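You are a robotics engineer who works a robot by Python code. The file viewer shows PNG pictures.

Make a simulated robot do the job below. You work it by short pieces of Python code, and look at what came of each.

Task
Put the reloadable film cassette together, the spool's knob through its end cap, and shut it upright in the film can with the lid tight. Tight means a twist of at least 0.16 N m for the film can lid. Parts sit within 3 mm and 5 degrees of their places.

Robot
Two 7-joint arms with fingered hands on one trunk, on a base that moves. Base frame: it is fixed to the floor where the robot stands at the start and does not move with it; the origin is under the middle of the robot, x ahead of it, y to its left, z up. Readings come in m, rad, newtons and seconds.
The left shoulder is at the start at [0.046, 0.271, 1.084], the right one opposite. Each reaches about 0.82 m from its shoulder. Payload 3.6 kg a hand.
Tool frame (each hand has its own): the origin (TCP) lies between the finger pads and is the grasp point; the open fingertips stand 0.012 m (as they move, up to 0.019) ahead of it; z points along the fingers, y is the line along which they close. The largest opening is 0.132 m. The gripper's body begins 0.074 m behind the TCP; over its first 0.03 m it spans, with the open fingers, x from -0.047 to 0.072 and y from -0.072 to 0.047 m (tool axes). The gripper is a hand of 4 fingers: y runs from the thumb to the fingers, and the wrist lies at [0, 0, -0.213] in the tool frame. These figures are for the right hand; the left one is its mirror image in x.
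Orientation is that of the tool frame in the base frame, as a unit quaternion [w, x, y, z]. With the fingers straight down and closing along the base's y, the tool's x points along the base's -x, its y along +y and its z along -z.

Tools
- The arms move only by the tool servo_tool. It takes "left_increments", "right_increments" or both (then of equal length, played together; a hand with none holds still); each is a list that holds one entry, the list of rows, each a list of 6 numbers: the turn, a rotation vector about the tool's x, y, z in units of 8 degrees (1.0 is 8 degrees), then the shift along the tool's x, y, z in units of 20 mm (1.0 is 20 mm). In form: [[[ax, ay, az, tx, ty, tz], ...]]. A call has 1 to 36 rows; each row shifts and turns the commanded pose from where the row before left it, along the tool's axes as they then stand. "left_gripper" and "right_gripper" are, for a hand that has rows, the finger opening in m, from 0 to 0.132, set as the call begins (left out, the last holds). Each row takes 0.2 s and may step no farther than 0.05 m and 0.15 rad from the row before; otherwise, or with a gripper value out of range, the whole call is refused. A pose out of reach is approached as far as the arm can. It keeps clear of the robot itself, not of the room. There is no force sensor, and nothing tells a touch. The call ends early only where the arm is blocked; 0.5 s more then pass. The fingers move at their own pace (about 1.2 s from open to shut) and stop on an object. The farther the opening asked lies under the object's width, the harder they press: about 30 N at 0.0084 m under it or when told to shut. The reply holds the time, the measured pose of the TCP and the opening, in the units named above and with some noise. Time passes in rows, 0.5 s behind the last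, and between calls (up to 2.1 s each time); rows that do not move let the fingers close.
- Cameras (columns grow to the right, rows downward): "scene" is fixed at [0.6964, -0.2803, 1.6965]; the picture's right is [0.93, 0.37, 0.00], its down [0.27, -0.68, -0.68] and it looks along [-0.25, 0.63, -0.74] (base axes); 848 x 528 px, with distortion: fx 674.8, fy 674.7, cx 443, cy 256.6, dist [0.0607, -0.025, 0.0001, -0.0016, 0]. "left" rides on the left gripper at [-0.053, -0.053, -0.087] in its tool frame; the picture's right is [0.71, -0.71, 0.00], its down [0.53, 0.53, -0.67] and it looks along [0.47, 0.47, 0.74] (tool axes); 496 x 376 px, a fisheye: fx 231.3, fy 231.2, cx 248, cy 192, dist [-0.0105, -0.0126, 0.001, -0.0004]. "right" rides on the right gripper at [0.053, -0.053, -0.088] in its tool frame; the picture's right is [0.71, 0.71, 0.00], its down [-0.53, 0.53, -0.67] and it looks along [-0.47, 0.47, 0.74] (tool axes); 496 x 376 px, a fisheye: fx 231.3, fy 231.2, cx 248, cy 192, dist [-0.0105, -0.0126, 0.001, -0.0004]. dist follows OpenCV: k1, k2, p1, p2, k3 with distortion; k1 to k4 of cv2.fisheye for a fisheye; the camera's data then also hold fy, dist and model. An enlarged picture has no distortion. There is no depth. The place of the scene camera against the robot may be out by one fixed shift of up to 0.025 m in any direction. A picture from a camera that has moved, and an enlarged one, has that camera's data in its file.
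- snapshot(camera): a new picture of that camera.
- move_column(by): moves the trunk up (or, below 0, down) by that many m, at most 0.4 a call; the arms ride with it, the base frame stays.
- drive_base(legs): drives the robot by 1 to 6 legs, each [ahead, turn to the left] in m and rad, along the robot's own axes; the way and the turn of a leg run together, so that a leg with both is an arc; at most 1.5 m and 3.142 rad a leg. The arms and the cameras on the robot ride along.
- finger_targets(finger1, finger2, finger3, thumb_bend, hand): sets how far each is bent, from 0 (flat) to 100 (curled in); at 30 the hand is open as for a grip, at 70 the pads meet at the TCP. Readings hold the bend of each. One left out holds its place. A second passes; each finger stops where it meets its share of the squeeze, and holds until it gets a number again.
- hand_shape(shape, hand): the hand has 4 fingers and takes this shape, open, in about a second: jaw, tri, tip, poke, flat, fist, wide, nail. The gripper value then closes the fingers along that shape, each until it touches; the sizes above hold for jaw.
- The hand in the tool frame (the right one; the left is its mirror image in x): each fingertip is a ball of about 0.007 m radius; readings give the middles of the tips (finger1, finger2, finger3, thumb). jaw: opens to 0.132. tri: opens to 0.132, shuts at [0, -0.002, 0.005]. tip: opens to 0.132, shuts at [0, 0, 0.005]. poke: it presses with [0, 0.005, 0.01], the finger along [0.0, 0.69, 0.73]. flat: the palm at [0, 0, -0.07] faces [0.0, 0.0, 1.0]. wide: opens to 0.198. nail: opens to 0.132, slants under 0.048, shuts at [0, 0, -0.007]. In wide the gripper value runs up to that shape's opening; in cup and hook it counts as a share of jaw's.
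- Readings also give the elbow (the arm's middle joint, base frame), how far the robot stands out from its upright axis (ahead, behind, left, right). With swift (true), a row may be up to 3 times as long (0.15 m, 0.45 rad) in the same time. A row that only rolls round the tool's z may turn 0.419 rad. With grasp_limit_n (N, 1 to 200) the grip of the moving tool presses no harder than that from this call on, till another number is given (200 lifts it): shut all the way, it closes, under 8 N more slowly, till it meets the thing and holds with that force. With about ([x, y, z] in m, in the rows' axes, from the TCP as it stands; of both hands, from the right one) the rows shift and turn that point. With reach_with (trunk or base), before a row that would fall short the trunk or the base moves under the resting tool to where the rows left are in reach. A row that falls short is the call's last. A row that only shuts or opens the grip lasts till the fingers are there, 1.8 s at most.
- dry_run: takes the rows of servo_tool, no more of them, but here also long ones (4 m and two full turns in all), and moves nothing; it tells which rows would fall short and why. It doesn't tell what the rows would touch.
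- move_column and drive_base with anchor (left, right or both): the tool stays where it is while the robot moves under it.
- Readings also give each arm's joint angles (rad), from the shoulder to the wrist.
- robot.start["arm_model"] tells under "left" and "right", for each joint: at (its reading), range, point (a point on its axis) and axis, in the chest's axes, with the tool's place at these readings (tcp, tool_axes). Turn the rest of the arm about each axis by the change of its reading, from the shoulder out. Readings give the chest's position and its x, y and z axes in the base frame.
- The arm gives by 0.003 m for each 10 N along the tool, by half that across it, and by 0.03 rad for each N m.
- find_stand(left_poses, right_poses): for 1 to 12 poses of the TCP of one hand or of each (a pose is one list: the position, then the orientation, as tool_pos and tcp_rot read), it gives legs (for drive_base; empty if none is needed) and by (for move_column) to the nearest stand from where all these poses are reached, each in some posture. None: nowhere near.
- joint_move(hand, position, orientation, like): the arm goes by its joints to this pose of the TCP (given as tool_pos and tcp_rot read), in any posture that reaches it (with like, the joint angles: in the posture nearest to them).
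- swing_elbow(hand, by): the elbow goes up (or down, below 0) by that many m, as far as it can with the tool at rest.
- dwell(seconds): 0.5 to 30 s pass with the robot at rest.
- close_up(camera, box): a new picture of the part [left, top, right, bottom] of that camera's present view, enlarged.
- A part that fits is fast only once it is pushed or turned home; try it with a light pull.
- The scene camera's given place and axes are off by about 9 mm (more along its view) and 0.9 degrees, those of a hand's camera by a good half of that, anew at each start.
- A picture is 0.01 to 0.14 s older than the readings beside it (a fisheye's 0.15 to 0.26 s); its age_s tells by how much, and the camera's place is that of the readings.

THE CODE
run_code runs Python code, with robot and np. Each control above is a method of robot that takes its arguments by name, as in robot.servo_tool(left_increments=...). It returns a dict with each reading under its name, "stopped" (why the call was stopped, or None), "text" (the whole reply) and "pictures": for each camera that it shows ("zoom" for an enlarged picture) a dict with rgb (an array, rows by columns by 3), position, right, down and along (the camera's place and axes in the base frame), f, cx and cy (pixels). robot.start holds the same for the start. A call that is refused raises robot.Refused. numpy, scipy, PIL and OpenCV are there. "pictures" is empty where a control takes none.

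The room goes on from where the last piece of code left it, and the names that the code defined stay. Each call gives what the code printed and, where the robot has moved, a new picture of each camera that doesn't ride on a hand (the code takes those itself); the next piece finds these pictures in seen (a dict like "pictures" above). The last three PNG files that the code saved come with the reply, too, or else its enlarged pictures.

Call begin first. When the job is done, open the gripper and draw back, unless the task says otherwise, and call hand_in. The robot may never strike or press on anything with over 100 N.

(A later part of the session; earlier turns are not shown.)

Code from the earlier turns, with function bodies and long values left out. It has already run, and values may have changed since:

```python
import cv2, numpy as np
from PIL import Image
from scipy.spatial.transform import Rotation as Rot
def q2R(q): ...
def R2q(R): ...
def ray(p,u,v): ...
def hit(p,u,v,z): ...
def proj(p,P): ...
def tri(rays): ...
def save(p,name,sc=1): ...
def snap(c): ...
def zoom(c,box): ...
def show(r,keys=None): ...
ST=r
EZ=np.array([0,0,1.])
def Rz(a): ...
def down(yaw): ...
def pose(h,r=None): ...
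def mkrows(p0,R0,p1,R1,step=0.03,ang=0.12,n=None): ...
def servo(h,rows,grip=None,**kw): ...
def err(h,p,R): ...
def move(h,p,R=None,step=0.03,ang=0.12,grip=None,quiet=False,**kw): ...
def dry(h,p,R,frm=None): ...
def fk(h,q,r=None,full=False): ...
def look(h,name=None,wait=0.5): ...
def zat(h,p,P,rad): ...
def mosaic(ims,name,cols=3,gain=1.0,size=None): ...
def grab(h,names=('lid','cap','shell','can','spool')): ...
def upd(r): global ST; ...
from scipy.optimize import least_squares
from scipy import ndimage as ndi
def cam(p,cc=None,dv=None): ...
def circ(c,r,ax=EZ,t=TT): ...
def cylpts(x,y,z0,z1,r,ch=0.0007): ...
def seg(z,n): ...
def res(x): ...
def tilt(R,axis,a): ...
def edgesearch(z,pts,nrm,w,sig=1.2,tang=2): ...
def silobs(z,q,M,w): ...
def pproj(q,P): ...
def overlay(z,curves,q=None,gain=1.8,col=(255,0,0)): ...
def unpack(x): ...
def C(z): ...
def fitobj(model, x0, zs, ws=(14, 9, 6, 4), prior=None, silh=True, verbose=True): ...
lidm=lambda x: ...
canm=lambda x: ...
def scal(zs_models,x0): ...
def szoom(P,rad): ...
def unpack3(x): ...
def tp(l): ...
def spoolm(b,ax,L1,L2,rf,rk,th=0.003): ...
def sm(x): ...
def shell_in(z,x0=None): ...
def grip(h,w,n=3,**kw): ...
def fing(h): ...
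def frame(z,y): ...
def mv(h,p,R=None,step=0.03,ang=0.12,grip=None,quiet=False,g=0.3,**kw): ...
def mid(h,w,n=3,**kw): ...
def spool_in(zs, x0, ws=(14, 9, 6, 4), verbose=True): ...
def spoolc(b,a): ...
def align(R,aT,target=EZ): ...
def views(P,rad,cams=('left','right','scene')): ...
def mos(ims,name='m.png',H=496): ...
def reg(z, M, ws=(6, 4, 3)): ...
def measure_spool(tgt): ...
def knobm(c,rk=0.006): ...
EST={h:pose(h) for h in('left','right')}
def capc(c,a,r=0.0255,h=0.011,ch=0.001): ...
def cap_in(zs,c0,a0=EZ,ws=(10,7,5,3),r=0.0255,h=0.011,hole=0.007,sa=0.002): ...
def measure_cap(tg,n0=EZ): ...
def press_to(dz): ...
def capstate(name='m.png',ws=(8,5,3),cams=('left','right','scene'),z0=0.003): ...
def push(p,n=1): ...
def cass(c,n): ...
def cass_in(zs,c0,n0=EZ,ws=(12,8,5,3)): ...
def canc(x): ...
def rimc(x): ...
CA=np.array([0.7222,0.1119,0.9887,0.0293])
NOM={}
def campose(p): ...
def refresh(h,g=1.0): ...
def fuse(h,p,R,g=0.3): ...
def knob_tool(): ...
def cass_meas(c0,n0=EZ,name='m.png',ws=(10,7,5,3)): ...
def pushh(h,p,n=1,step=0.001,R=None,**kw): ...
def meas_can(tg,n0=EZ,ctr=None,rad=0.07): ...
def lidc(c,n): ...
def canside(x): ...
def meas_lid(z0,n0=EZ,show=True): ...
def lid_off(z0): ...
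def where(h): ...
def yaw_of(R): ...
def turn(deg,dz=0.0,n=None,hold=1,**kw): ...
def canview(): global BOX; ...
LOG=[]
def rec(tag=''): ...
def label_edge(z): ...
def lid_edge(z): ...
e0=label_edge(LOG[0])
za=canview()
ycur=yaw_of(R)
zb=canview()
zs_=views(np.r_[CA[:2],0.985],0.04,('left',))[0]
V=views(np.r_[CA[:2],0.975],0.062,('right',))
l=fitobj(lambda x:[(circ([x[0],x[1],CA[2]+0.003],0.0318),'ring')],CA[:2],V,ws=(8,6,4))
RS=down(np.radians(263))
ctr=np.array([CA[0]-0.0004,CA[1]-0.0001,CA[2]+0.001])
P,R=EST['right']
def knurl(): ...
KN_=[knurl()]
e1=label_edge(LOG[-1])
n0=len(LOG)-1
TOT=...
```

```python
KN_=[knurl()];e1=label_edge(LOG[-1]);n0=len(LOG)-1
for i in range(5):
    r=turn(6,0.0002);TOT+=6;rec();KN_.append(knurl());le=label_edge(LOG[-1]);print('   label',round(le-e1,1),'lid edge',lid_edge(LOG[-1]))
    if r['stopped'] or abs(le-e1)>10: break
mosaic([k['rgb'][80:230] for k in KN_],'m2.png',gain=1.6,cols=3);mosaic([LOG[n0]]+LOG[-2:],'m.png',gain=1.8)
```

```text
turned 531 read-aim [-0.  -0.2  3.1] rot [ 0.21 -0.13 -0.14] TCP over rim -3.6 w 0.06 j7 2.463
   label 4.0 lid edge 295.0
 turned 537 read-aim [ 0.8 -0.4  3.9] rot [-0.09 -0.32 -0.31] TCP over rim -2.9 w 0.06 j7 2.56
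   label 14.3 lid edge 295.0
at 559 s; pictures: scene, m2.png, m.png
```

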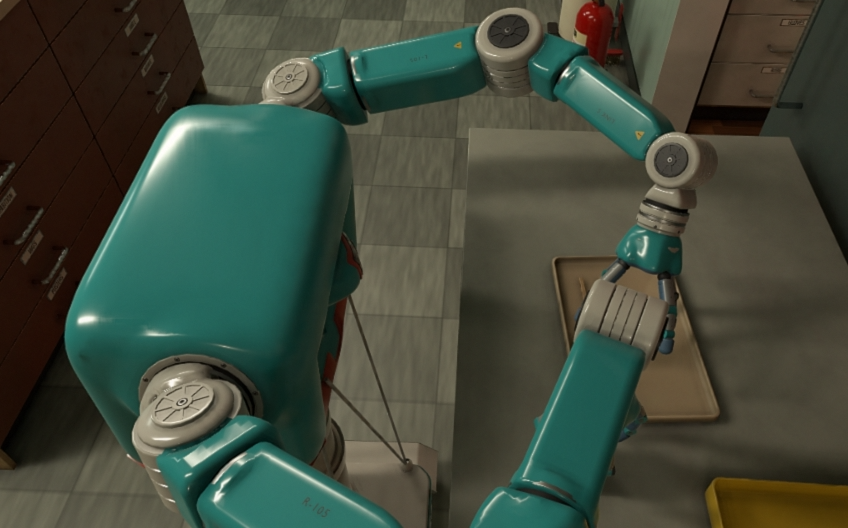

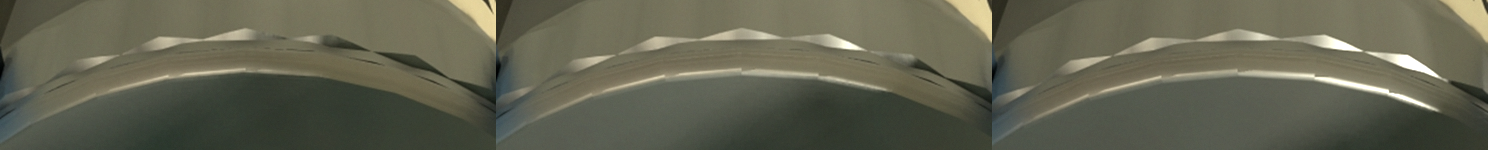

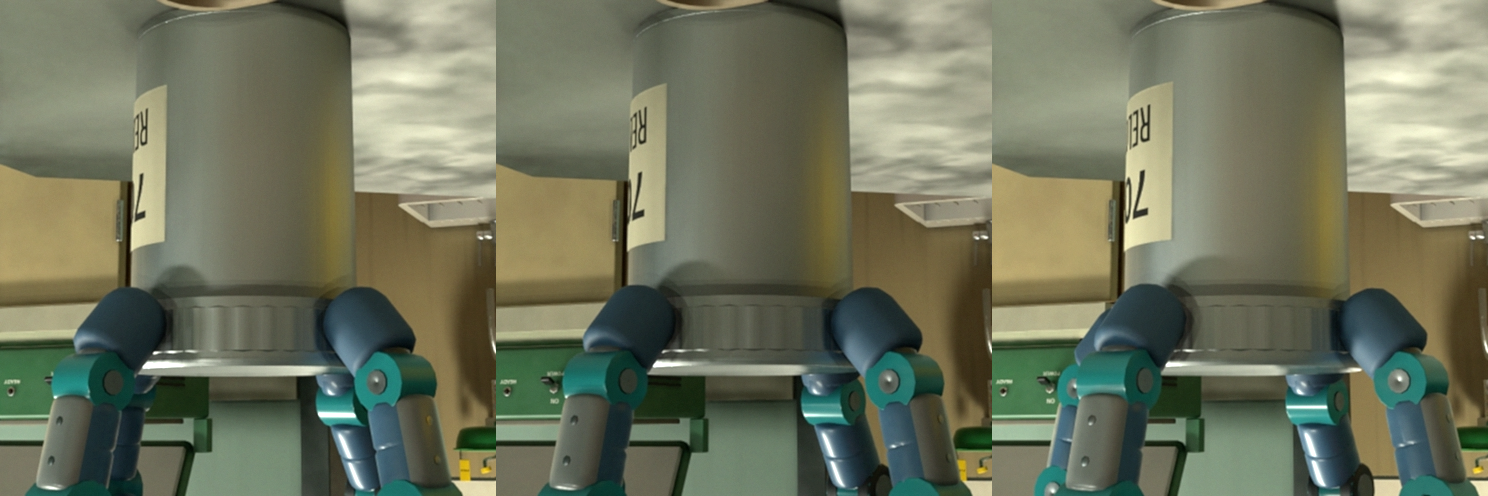

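```python
def bg():
    p=snap('right');p['hand']='right'
    zs=[zoom('right',b) for b in ([20,170,75,250],[425,170,480,250],[205,225,295,300])]
    return [p]+zs
A=bg()
P,R=EST['right']
grip('right',0.076,3);B=bg();rec('open')
mosaic(A[1:]+B[1:],'m.png',gain=2);save(A[0],'r.png',2)
```

```text
open turned 537 read-aim [ 1.5 -1.3 -1.2] rot [-0.04  0.02 -0.11] TCP over rim -8.1 w 0.0755 j7 2.566
at 560 s; pictures: scene, m.png, r.png
```

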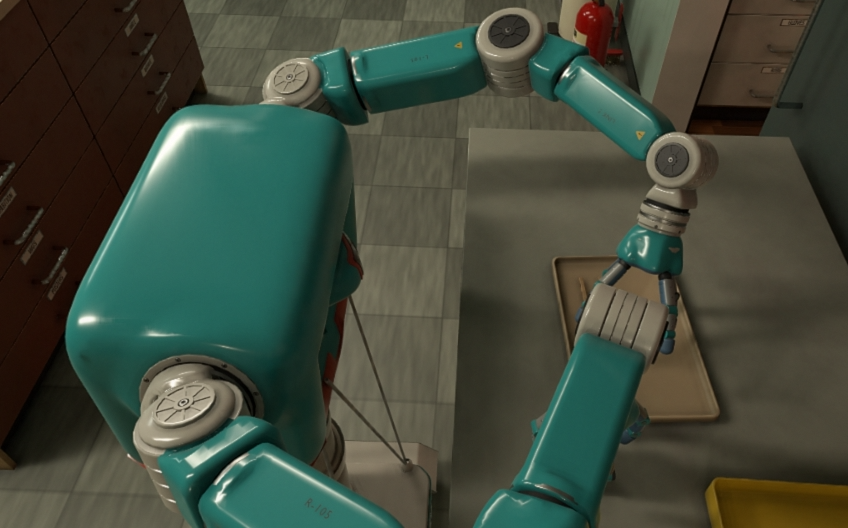

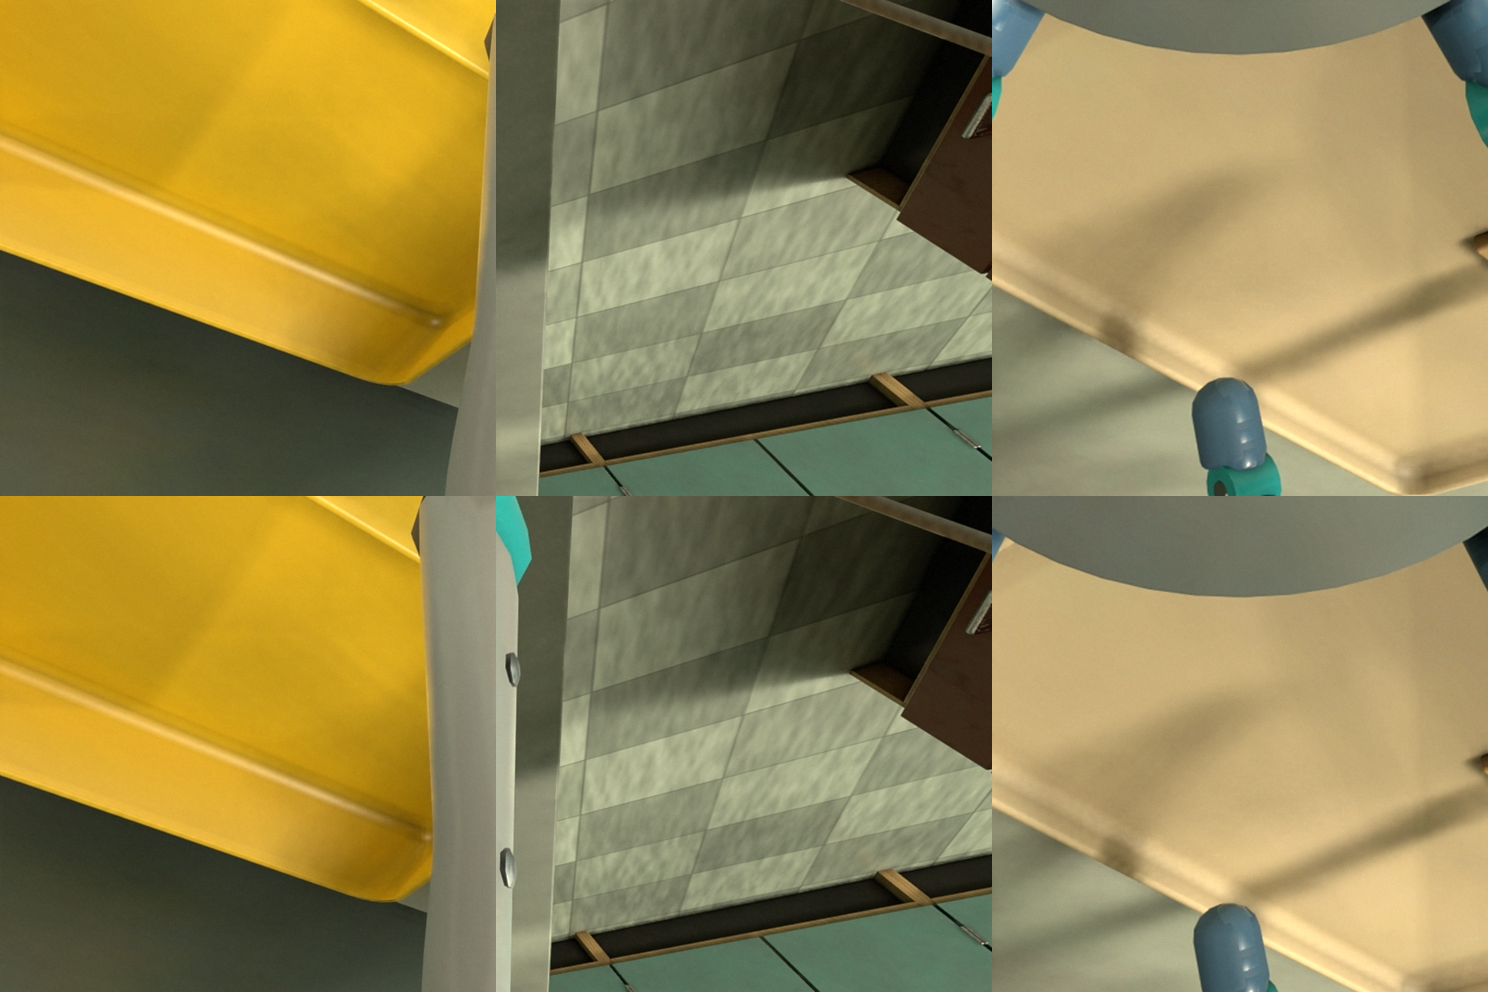

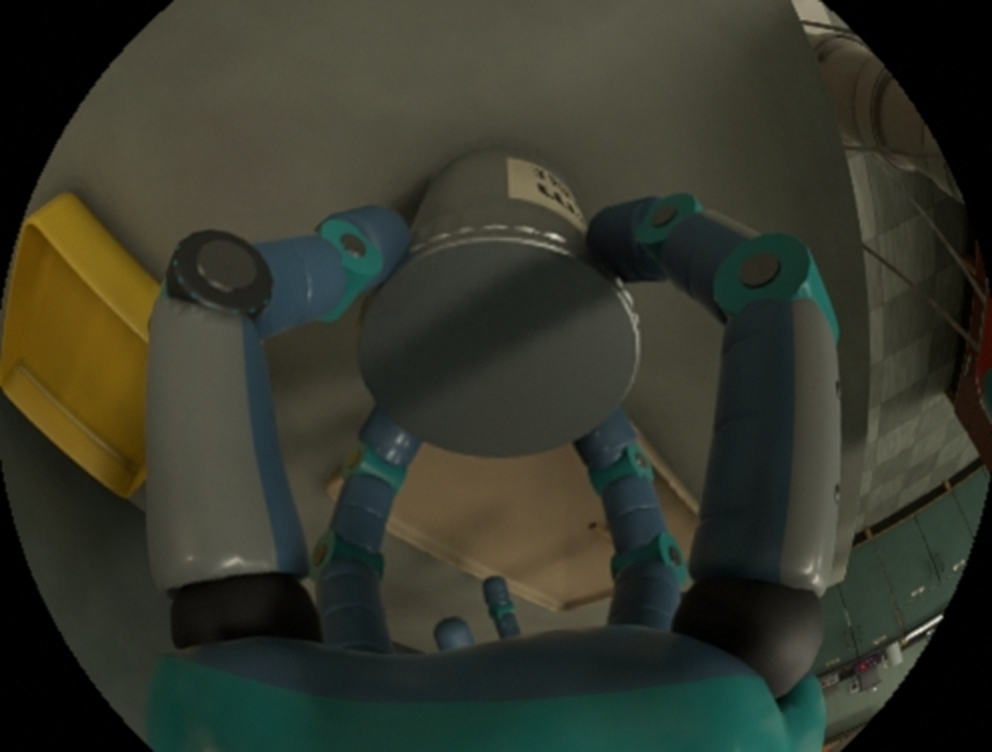

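```python
P,R=EST['right'];mv('right',P+[0,0,0.028],R,step=0.007,g=0.4)
def track(a,b,mask=None,guess=None):
    ga=cv2.cvtColor(np.asarray(a['rgb']),cv2.COLOR_RGB2GRAY);gb=cv2.cvtColor(np.asarray(b['rgb']),cv2.COLOR_RGB2GRAY)
    gb=np.clip(gb.astype(float)*np.median(ga)/max(np.median(gb),1),0,255).astype(np.uint8)
    pts=cv2.goodFeaturesToTrack(cv2.GaussianBlur(ga,(0,0),1.2),150,0.02,10,mask=mask)
    p1,st,_=cv2.calcOpticalFlowPyrLK(ga,gb,pts,None,winSize=(31,31),maxLevel=4)
    p0,st2,_=cv2.calcOpticalFlowPyrLK(gb,ga,p1,None,winSize=(31,31),maxLevel=4)
    ok=(st[:,0]==1)&(st2[:,0]==1)&(np.linalg.norm(p0-pts,axis=2)[:,0]<0.3)
    return pts[ok,0],p1[ok,0]
def camrays(z,uv):
    d=np.c_[(uv[:,0]-z['cx'])/z['f'],(uv[:,1]-z['cy'])/z['f'],np.ones(len(uv))];d/=np.linalg.norm(d,axis=1)[:,None]
    return d@NOM['right'][1].T   # tool axes
def dyaw(a,b,mask=None):
    u0,u1=track(a,b,mask);d0=camrays(a,u0);d1=camrays(b,u1)
    az=np.degrees(np.arctan2(d0[:,1],d0[:,0])-np.arctan2(d1[:,1],d1[:,0]));az=(az+180)%360-180
    el=np.degrees(np.arcsin(d0[:,2]))
    return az,el
m=np.zeros((496,496),np.uint8);m[:,90:]=255
az,el=dyaw(A[2],B[2],m)
for lo,hi in((0,25),(25,30),(30,35),(35,60)):
    k=(el>lo)&(el<hi)
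    if k.sum(): print(lo,hi,k.sum(),'turn about tool z, deg',np.median(az[k]).round(3),'N m',(np.radians(np.median(az[k]))/0.03).round(3))
```

```text
right [0.7226 0.1117 1.0063] read-aim mm [ 0.8  0.1 -3.5] deg [0.  0.  0.1] w 0.0755
0 25 55 turn about tool z, deg 0.113 N m 0.066
25 30 2 turn about tool z, deg -0.003 N m -0.002
at 562 s; pictures: scene
```

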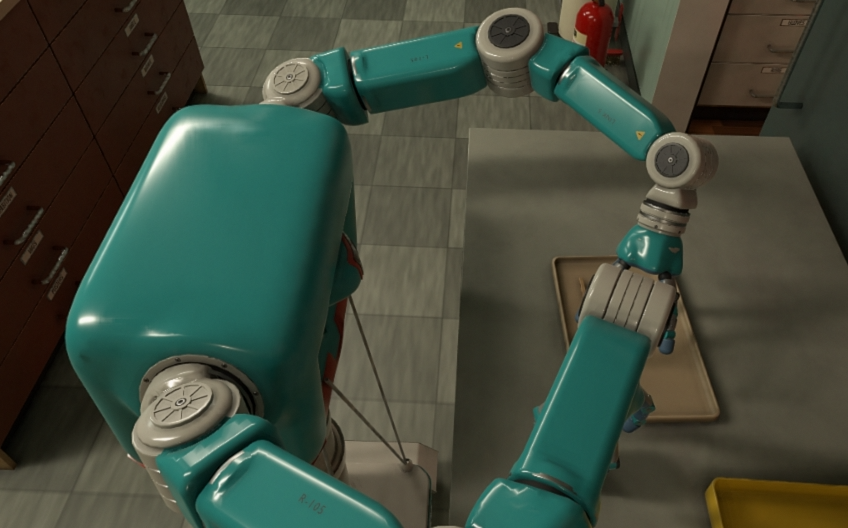

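```python
RT=down(np.radians(170));LTOP=CA[2]+0.0022
mv('right',np.r_[CA[:2],LTOP+0.03],RT,ang=0.14,grip=0.036,grasp_limit_n=200);grip('right',0.036,3);refresh('right',0.6)
V=views(np.r_[CA[:2],0.975],0.062,('right','left'))
l=fitobj(lambda x:[(circ([x[0],x[1],LTOP],0.0318),'ring')],CA[:2],V[:1],ws=(8,6,4));print(l-CA[:2])
mv('right',np.r_[CA[0]+0.0004,CA[1],LTOP+0.016],RT,step=0.004,g=0.2);print(ST['right_joint angles'])
BGB=([25,225,75,295],[420,225,470,295])
def bg(): return [zoom('right',b) for b in BGB]
A=bg();save(snap('right'),'r.png',2);mos([overlay(z,[],None,2) if False else np.clip(np.asarray(z['rgb'])*2.0,0,255).astype(np.uint8) for z in A]+[overlay(canview(),[])])
```

```text
right [0.7234 0.1106 1.019 ] read-aim mm [ 1.2 -1.3 -1.9] deg [ 0.2 -0.   0.1] w 0.0361
[0.7229 0.1133] res 0.14353295110883055 51
[0.0007 0.0014]
right [0.7214 0.1108 1.0075] read-aim mm [-1.2 -1.1  0.6] deg [ 0.1 -0.   0. ] w 0.0361
[1.667, 1.035, -1.141, 1.831, -1.297, 1.721, 0.122]
at 568 s; pictures: scene, r.png, m.png
```

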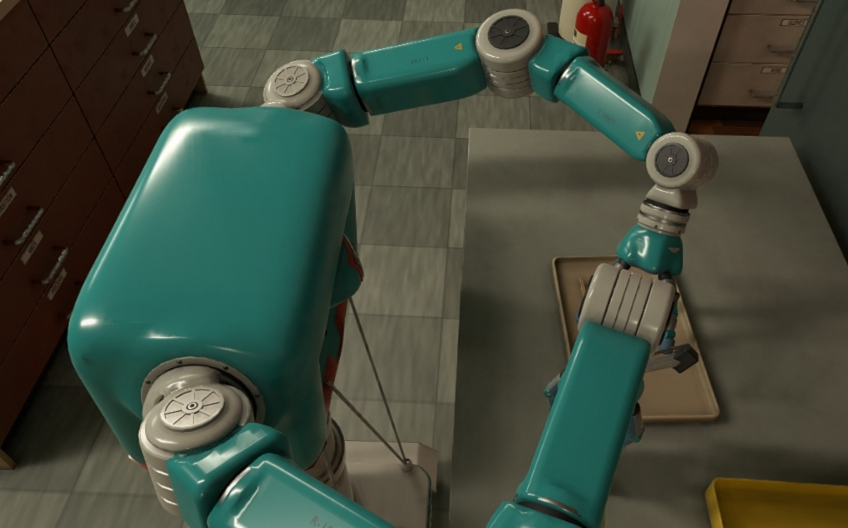

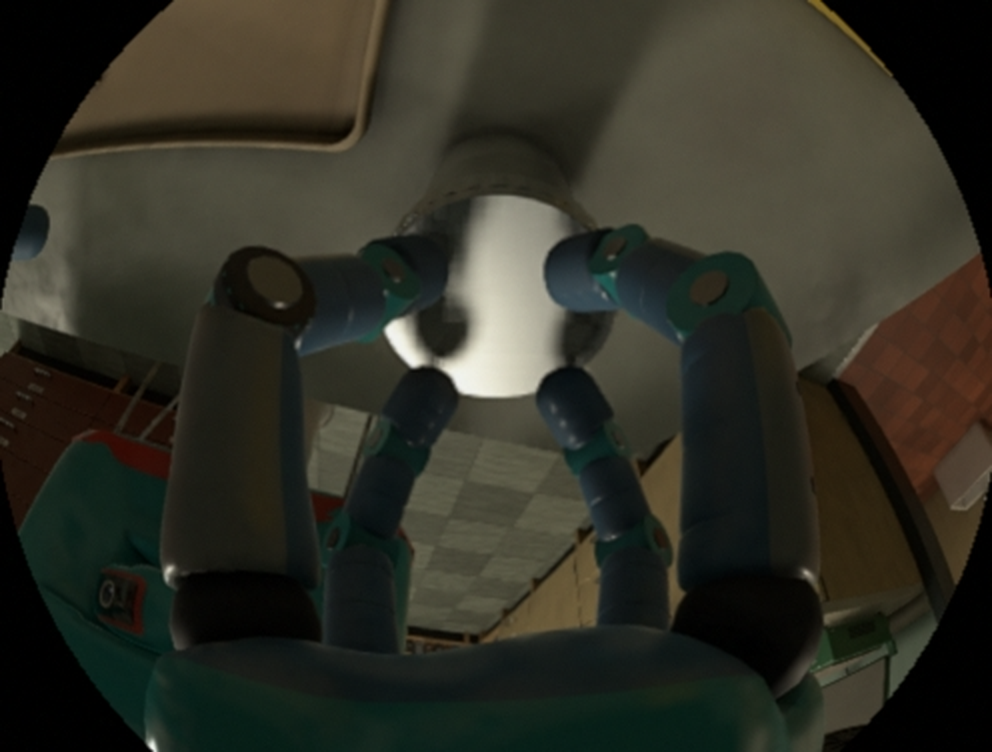

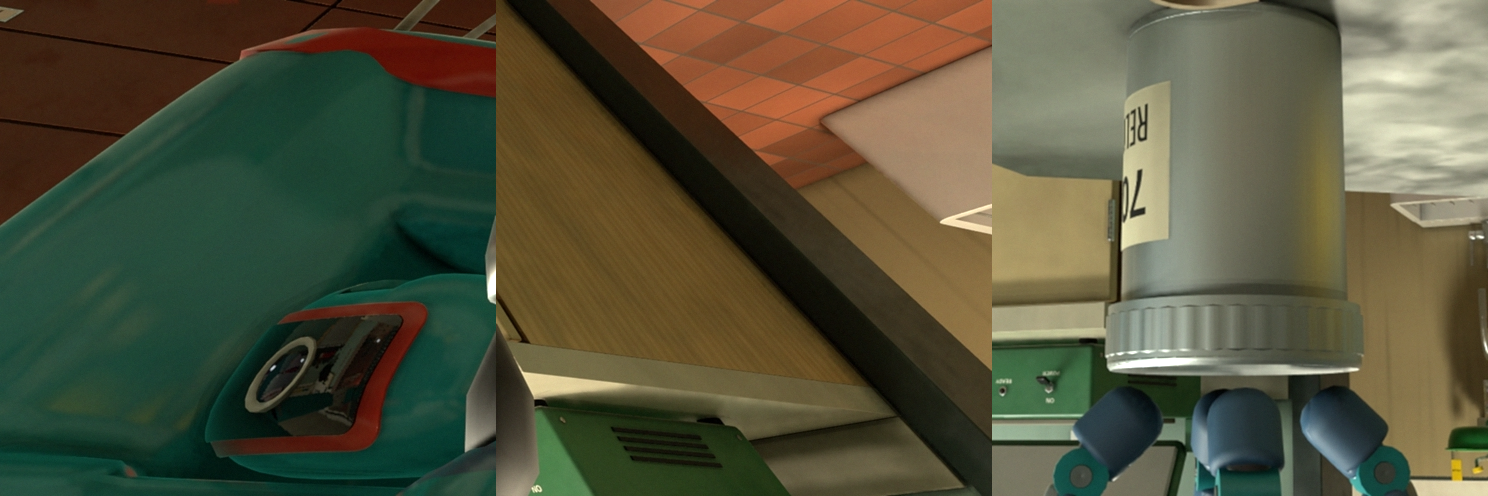

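```python
BGB=([212,240,290,312],[428,165,482,245])
def drot(a,b):
    D0=[];D1=[]
    for za,zb in zip(a,b):
        m=np.zeros(za['rgb'].shape[:2],np.uint8);m[25:-25,25:-25]=255
        u0,u1=track(za,zb,m);D0.append(camrays(za,u0));D1.append(camrays(zb,u1))
    d0=np.vstack(D0);d1=np.vstack(D1)
    f=least_squares(lambda w:(Rot.from_rotvec(w).apply(d1)-d0).ravel(),np.zeros(3),loss='cauchy',f_scale=0.0003,x_scale=0.001)
    return np.degrees(f.x),[len(d) for d in D0],np.degrees(np.median(abs(f.fun)))
RT=down(np.radians(192));HT=np.array([0.7227,0.1127,LTOP+0.016])
mv('right',HT,RT,g=0.15);upd(robot.dwell(seconds=0.5));B0=bg()
P,R=EST['right'];LOG=[];rec('hover')
pushh('right',P-[0,0,0.009],1,step=0.0015);rec('press1')
pushh('right',P-[0,0,0.0165],2,step=0.0015);A0=bg();rec('press2');print('control',drot(B0,A0))
e1=label_edge(LOG[-1]);KN_=[knurl()];prev=e1
for i in range(6):
    r=turn(4,0,n=2,hold=0);A1=bg();TOT+=4;rec();KN_.append(knurl());le=label_edge(LOG[-1]);print('   label',round(le-e1,1),'lid edge',lid_edge(LOG[-1]))
    if r['stopped'] or le-prev>6: break
    prev=le
P,R=EST['right'];pushh('right',P+[0,0,0.0165],2,step=0.003);B1=bg();rec('lifted');print('spring back',drot(A1,B1))
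mosaic([k['rgb'][80:330] for k in KN_],'m2.png',gain=1.6,cols=3);mosaic([LOG[0],LOG[2],LOG[-1]]+B1,'m.png',gain=1.8)
```

```text
right [0.7222 0.1123 1.0077] read-aim mm [-0.5 -0.4  0.8] deg [-0.1  0.3  0.3] w 0.0361
hover turned 537 read-aim [-0.  -0.   0.5] rot [ 0.01 -0.28 -0.02] TCP over rim 18.8 w 0.0361 j7 -0.26
press1 turned 537 read-aim [-0.6  1.3  5.1] rot [ 0.09 -0.02  0.06] TCP over rim 14.5 w 0.0365 j7 -0.258
press2 turned 537 read-aim [-0.8  0.9 12.2] rot [0.2 0.3 0.1] TCP over rim 14.0 w 0.0371 j7 -0.257
control (array([0.251 , 0.6201, 0.1352]), [42, 47], np.float64(0.005282971569962263))
 turned 541 read-aim [-0.7  0.9 12.8] rot [-0.21  0.41 -0.42] TCP over rim 14.6 w 0.0359 j7 -0.194
   label 1.1 lid edge 293.0
 turned 545 read-aim [-0.7  1.4 12.6] rot [ 0.19  0.29 -0.42] TCP over rim 14.5 w 0.0341 j7 -0.126
   label 0.8 lid edge 293.0
 turned 549 read-aim [-0.4  0.8 13.1] rot [ 0.11  0.26 -0.48] TCP over rim 14.9 w 0.0371 j7 -0.058
   label 1.2 lid edge 293.0
 turned 553 read-aim [ 0.3  1.2 12.8] rot [-0.13  0.39 -0.65] TCP over rim 14.6 w 0.0364 j7 0.007
   label 1.2 lid edge 293.0
 turned 557 read-aim [-0.2  0.9 13.4] rot [-0.12  0.37 -0.29] TCP over rim 15.2 w 0.0364 j7 0.084
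   label 2.9 lid edge 293.0
 turned 561 read-aim [-0.3  1.2 12.8] rot [ 0.12  0.05 -0.64] TCP over rim 14.6 w 0.0378 j7 0.147
   label 5.7 lid edge 293.0
lifted turned 561 read-aim [0.1 1.3 1.5] rot [-0.08  0.01  0.09] TCP over rim 19.9 w 0.0367 j7 0.159
spring back (array([-0.1722, -0.0536,  0.9438]), [40, 23], np.float64(0.005625703106495975))
at 580 s; pictures: scene, m2.png, m.png
```

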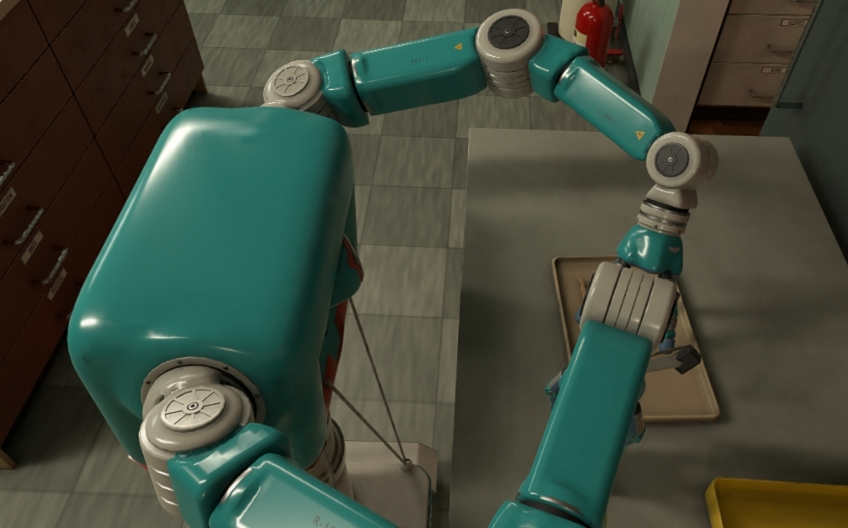

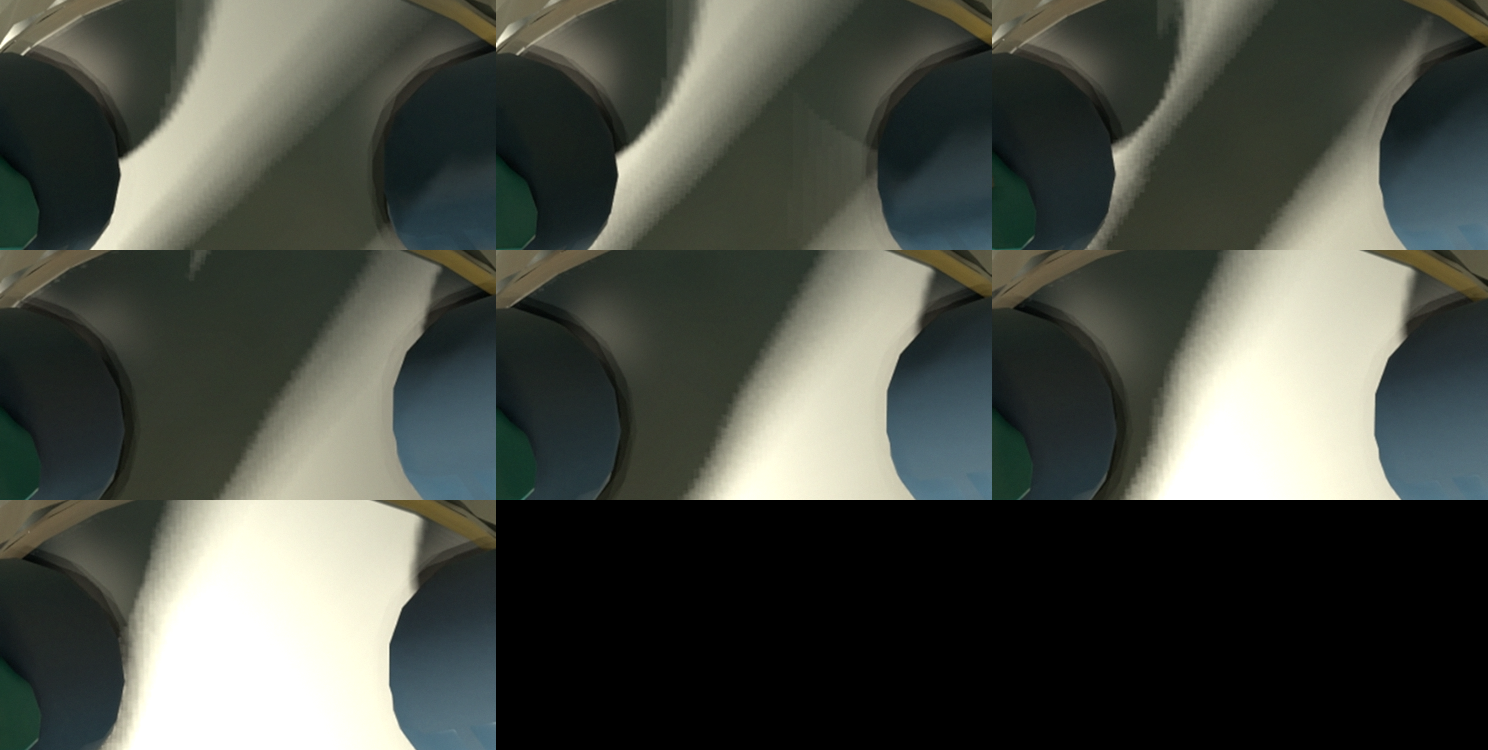

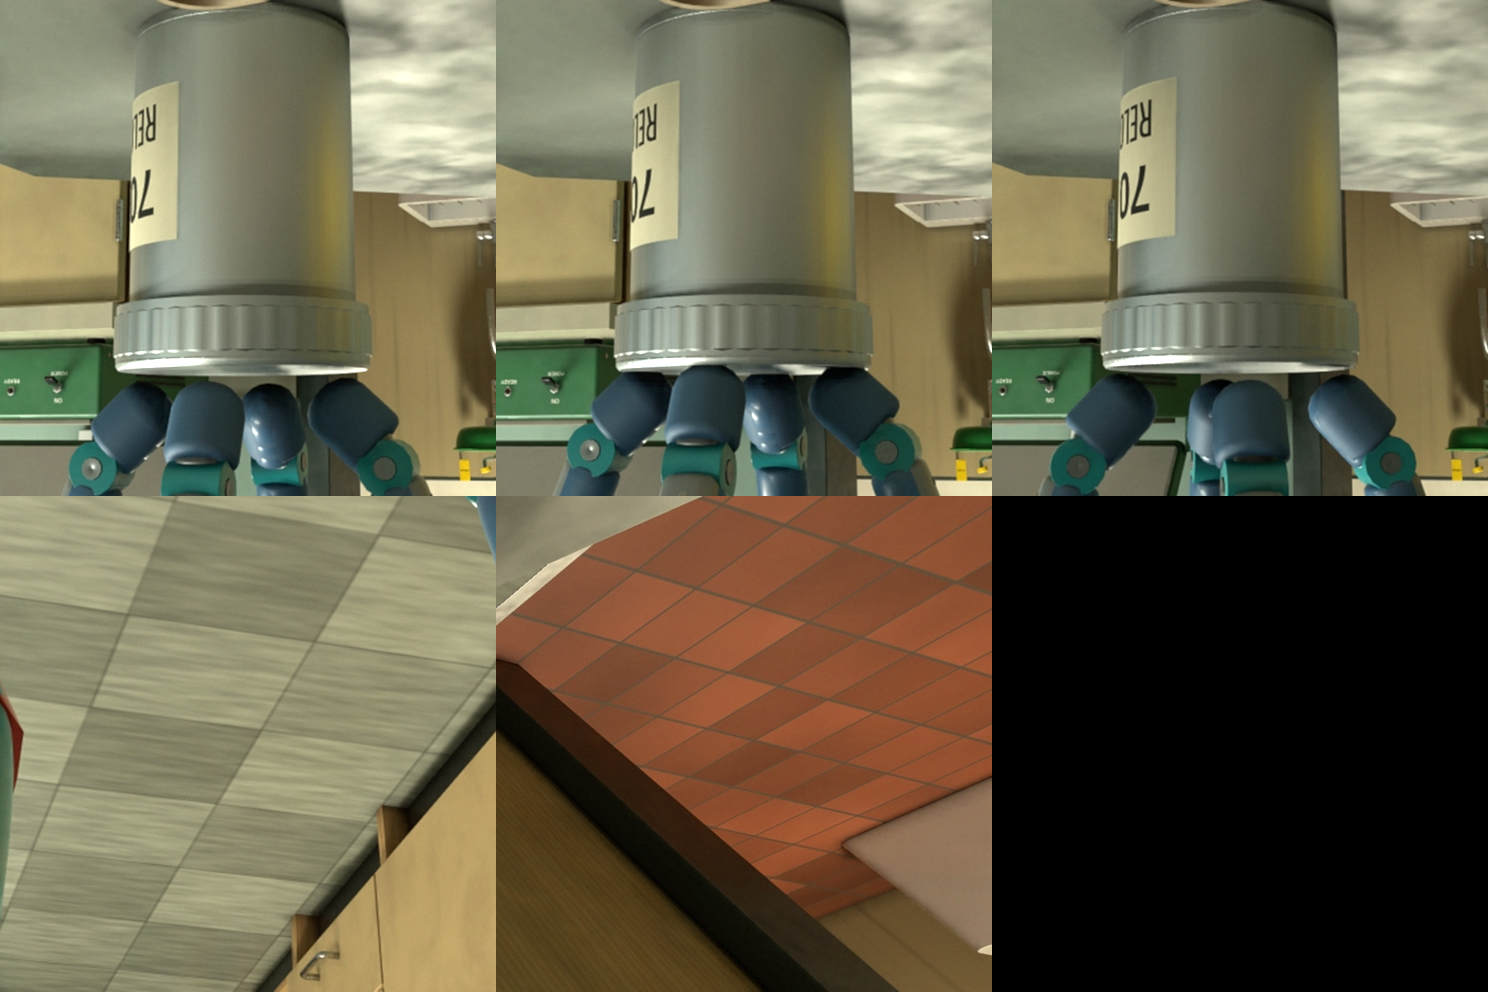

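```python
def phase(z,rows=(312,345)):
    im=np.asarray(z['rgb']).astype(np.float32).mean(2)
    # can edges for the centre
    prof=im[rows[0]:rows[1]].mean(0)
    return prof
strip=[];ph=[]
for z in LOG:
    im=np.asarray(z['rgb']).astype(np.float32)
    strip.append(cv2.resize(np.clip(np.vstack([im[225:245,100:390],im[298:352,100:390]])*2,0,255).astype(np.uint8),None,fx=3,fy=1.3,interpolation=cv2.INTER_CUBIC))
    g=im.mean(2);top=g[366:371].mean(0);xs=np.nonzero(top[100:390]>0)[0]
    e=g[255:280].mean(0);dl=np.abs(np.diff(e));xl=118+dl[118:140].argmax();xr=340+dl[340:365].argmax();xc=(xl+xr)/2+1
    prof=g[312:345].mean(0);r_=(xr-xl)/2*33/29.3;D=0.30/0.033
    th=np.radians(np.linspace(-30,30,240));x=xc+r_*np.sin(th)*D/(D-np.cos(th))
    v=np.interp(x,np.arange(496),prof);v=v-ndi.gaussian_filter1d(v,18)
    amp={N:abs((v*np.exp(1j*N*th)*np.hanning(240)).sum()) for N in range(28,50)};N=max(amp,key=amp.get)
    ph.append((N,np.degrees(np.angle((v*np.exp(1j*40*th)*np.hanning(240)).sum()))/40,xc,label_edge(z),np.degrees(np.arcsin((label_edge(z)-xc)/((xr-xl)/2*1.09)))))
for p_ in ph: print(np.round(p_,2))
Image.fromarray(np.vstack(strip)).save('m.png')
```

```text
[ 35.    -1.63 242.5  176.96 -32.31]
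[ 35.    -1.33 243.5  178.29 -32.13]
[ 35.    -1.59 247.5  181.86 -32.36]
[ 35.     1.3  248.5  182.94 -32.32]
[ 35.    -4.46 247.5  182.65 -31.93]
[ 35.    -1.43 247.   183.02 -31.3 ]
[ 35.    -0.04 246.5  183.03 -31.17]
[ 35.     3.23 245.   184.8  -29.26]
[ 35.    -3.7  243.5  187.57 -27.14]
[ 36.    -4.27 240.5  182.87 -27.5 ]
at 580 s; pictures: m.png
```

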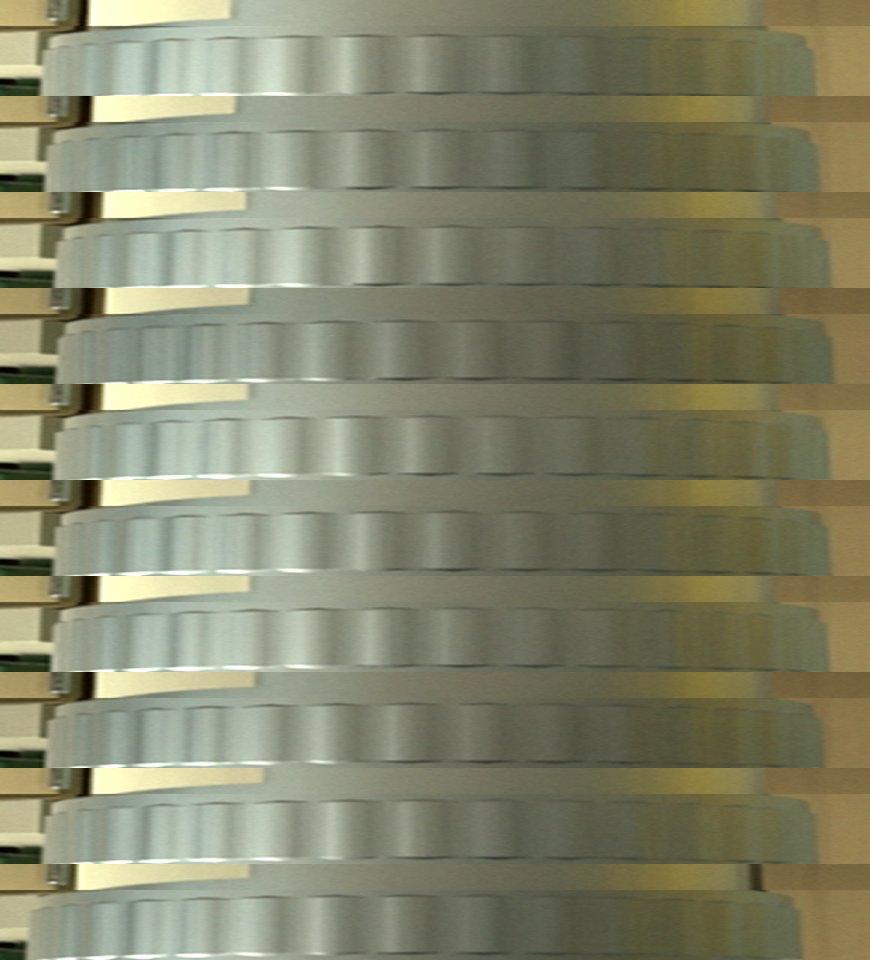

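```python
refresh('right');P,R=EST['right']
mv('right',P+[0,0,0.04],R,step=0.01);mv('right',P+[0,0,0.09],R,grip=0.132)
mv('right',[0.64,-0.02,1.12],down(np.radians(110)))
F=views(np.r_[CA[:2],0.95],0.07,('left',))
refresh('left');P,R=EST['left']
mv('left',P+[0,0.02,0.08],R,step=0.02);mv('left',[0.60,0.52,1.12],down(np.radians(140)))
mv('right',[0.66,0.02,1.10],down(np.radians(20)));F+=views(np.r_[CA[:2],0.95],0.07,('right',))
print(dry('right',[0.62,-0.10,1.12],down(np.radians(60))))
mv('right',[0.62,-0.10,1.12],down(np.radians(60)));upd(robot.dwell(seconds=2))
F.append(szoom(np.r_[CA[:2],0.95],0.07))
mos([overlay(z,[canc(CA)[:120],lidc(np.r_[CA[:2],LTOP],EZ)],C(z)) for z in F],H=540)
print(ST['left_grip_width'],ST['right_grip_width'])
```

```text
right [0.7198 0.1124 1.0478] read-aim mm [-2.9 -1.6 -0.8] deg [ 0.1 -0.1 -0. ] w 0.037
right [0.7204 0.1156 1.0991] read-aim mm [-2.3  1.6  0.5] deg [-0. -0. -0.] w 0.1187
right [ 0.6411 -0.0206  1.1165] read-aim mm [ 1.1 -0.6 -3.5] deg [-0.3 -0.1 -0.2] w 0.1303
left [0.7366 0.3193 1.058 ] read-aim mm [0.4 0.3 0.8] deg [-0. -0. -0.] w 0.1313
left [0.599  0.5223 1.1191] read-aim mm [-1.   2.3 -0.9] deg [-0.2  0.1 -0.1] w 0.1313
right [0.6589 0.0185 1.1004] read-aim mm [-1.1 -1.5  0.4] deg [ 0.3 -0.2 -0.2] w 0.1303
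every row is in reach
right fingertips at the last pose, as now bent (base frame): [[0.586, -0.162, 1.115], [0.559, -0.064, 1.114], [0.658, -0.037, 1.114], [0.685, -0.136, 1.114]]
right [ 0.6215 -0.0993  1.1191] read-aim mm [ 1.5  0.7 -0.9] deg [0.2 0.1 0.4] w 0.1303
0.1313 0.1303
at 596 s; pictures: scene, m.png
```

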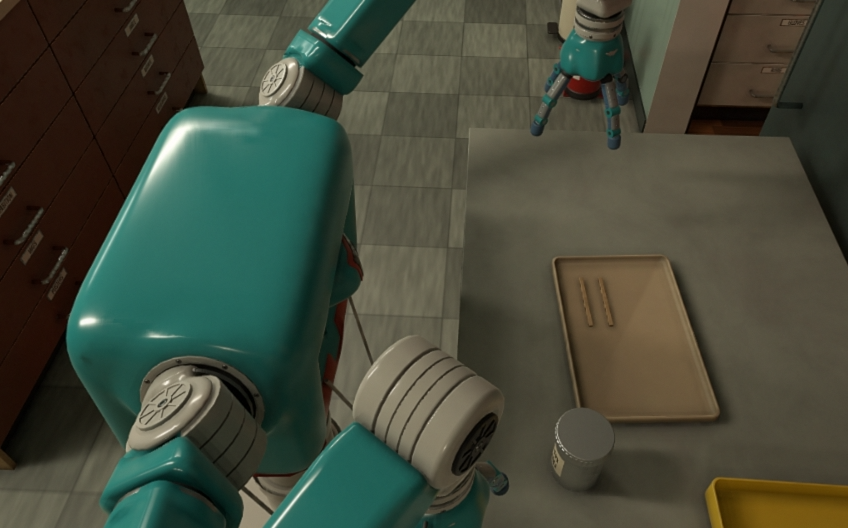

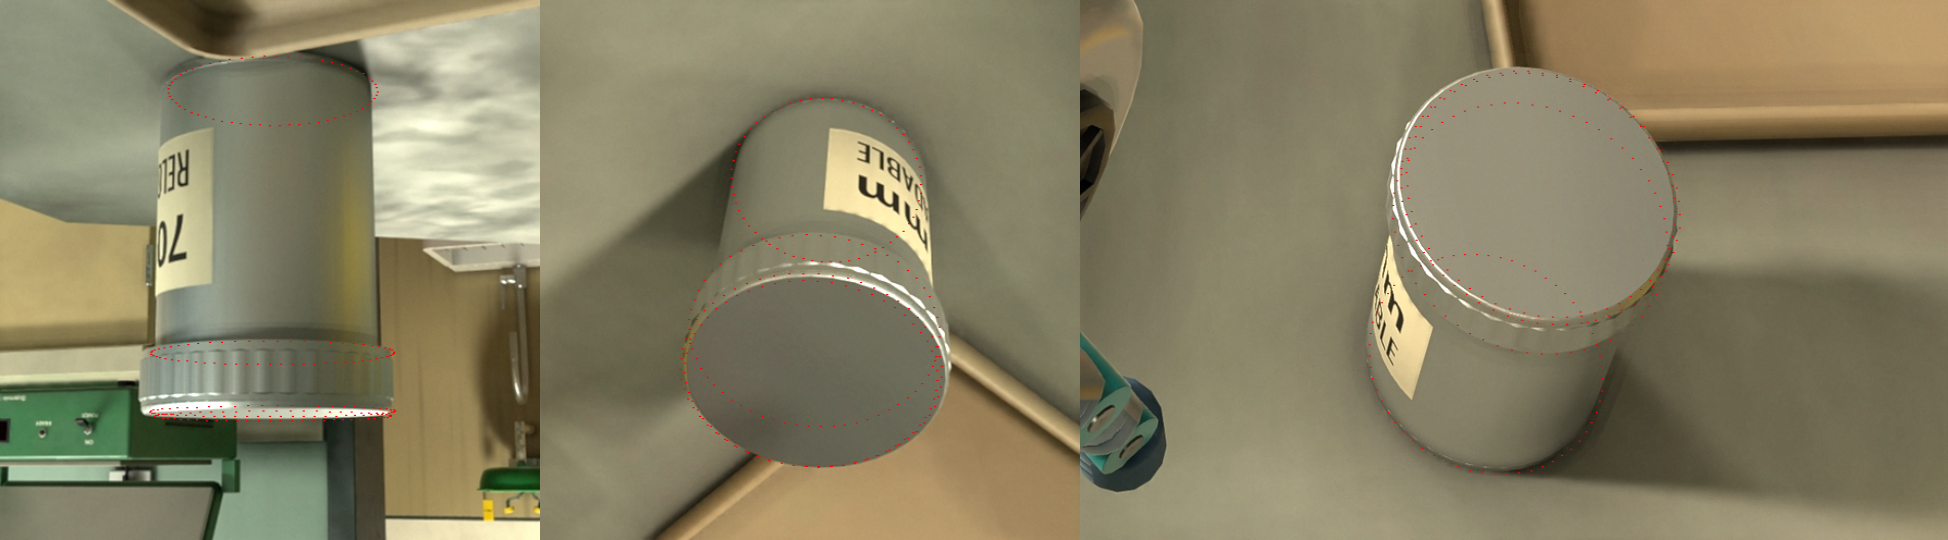

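Request:
hand_in()

```text
Handed in.
```

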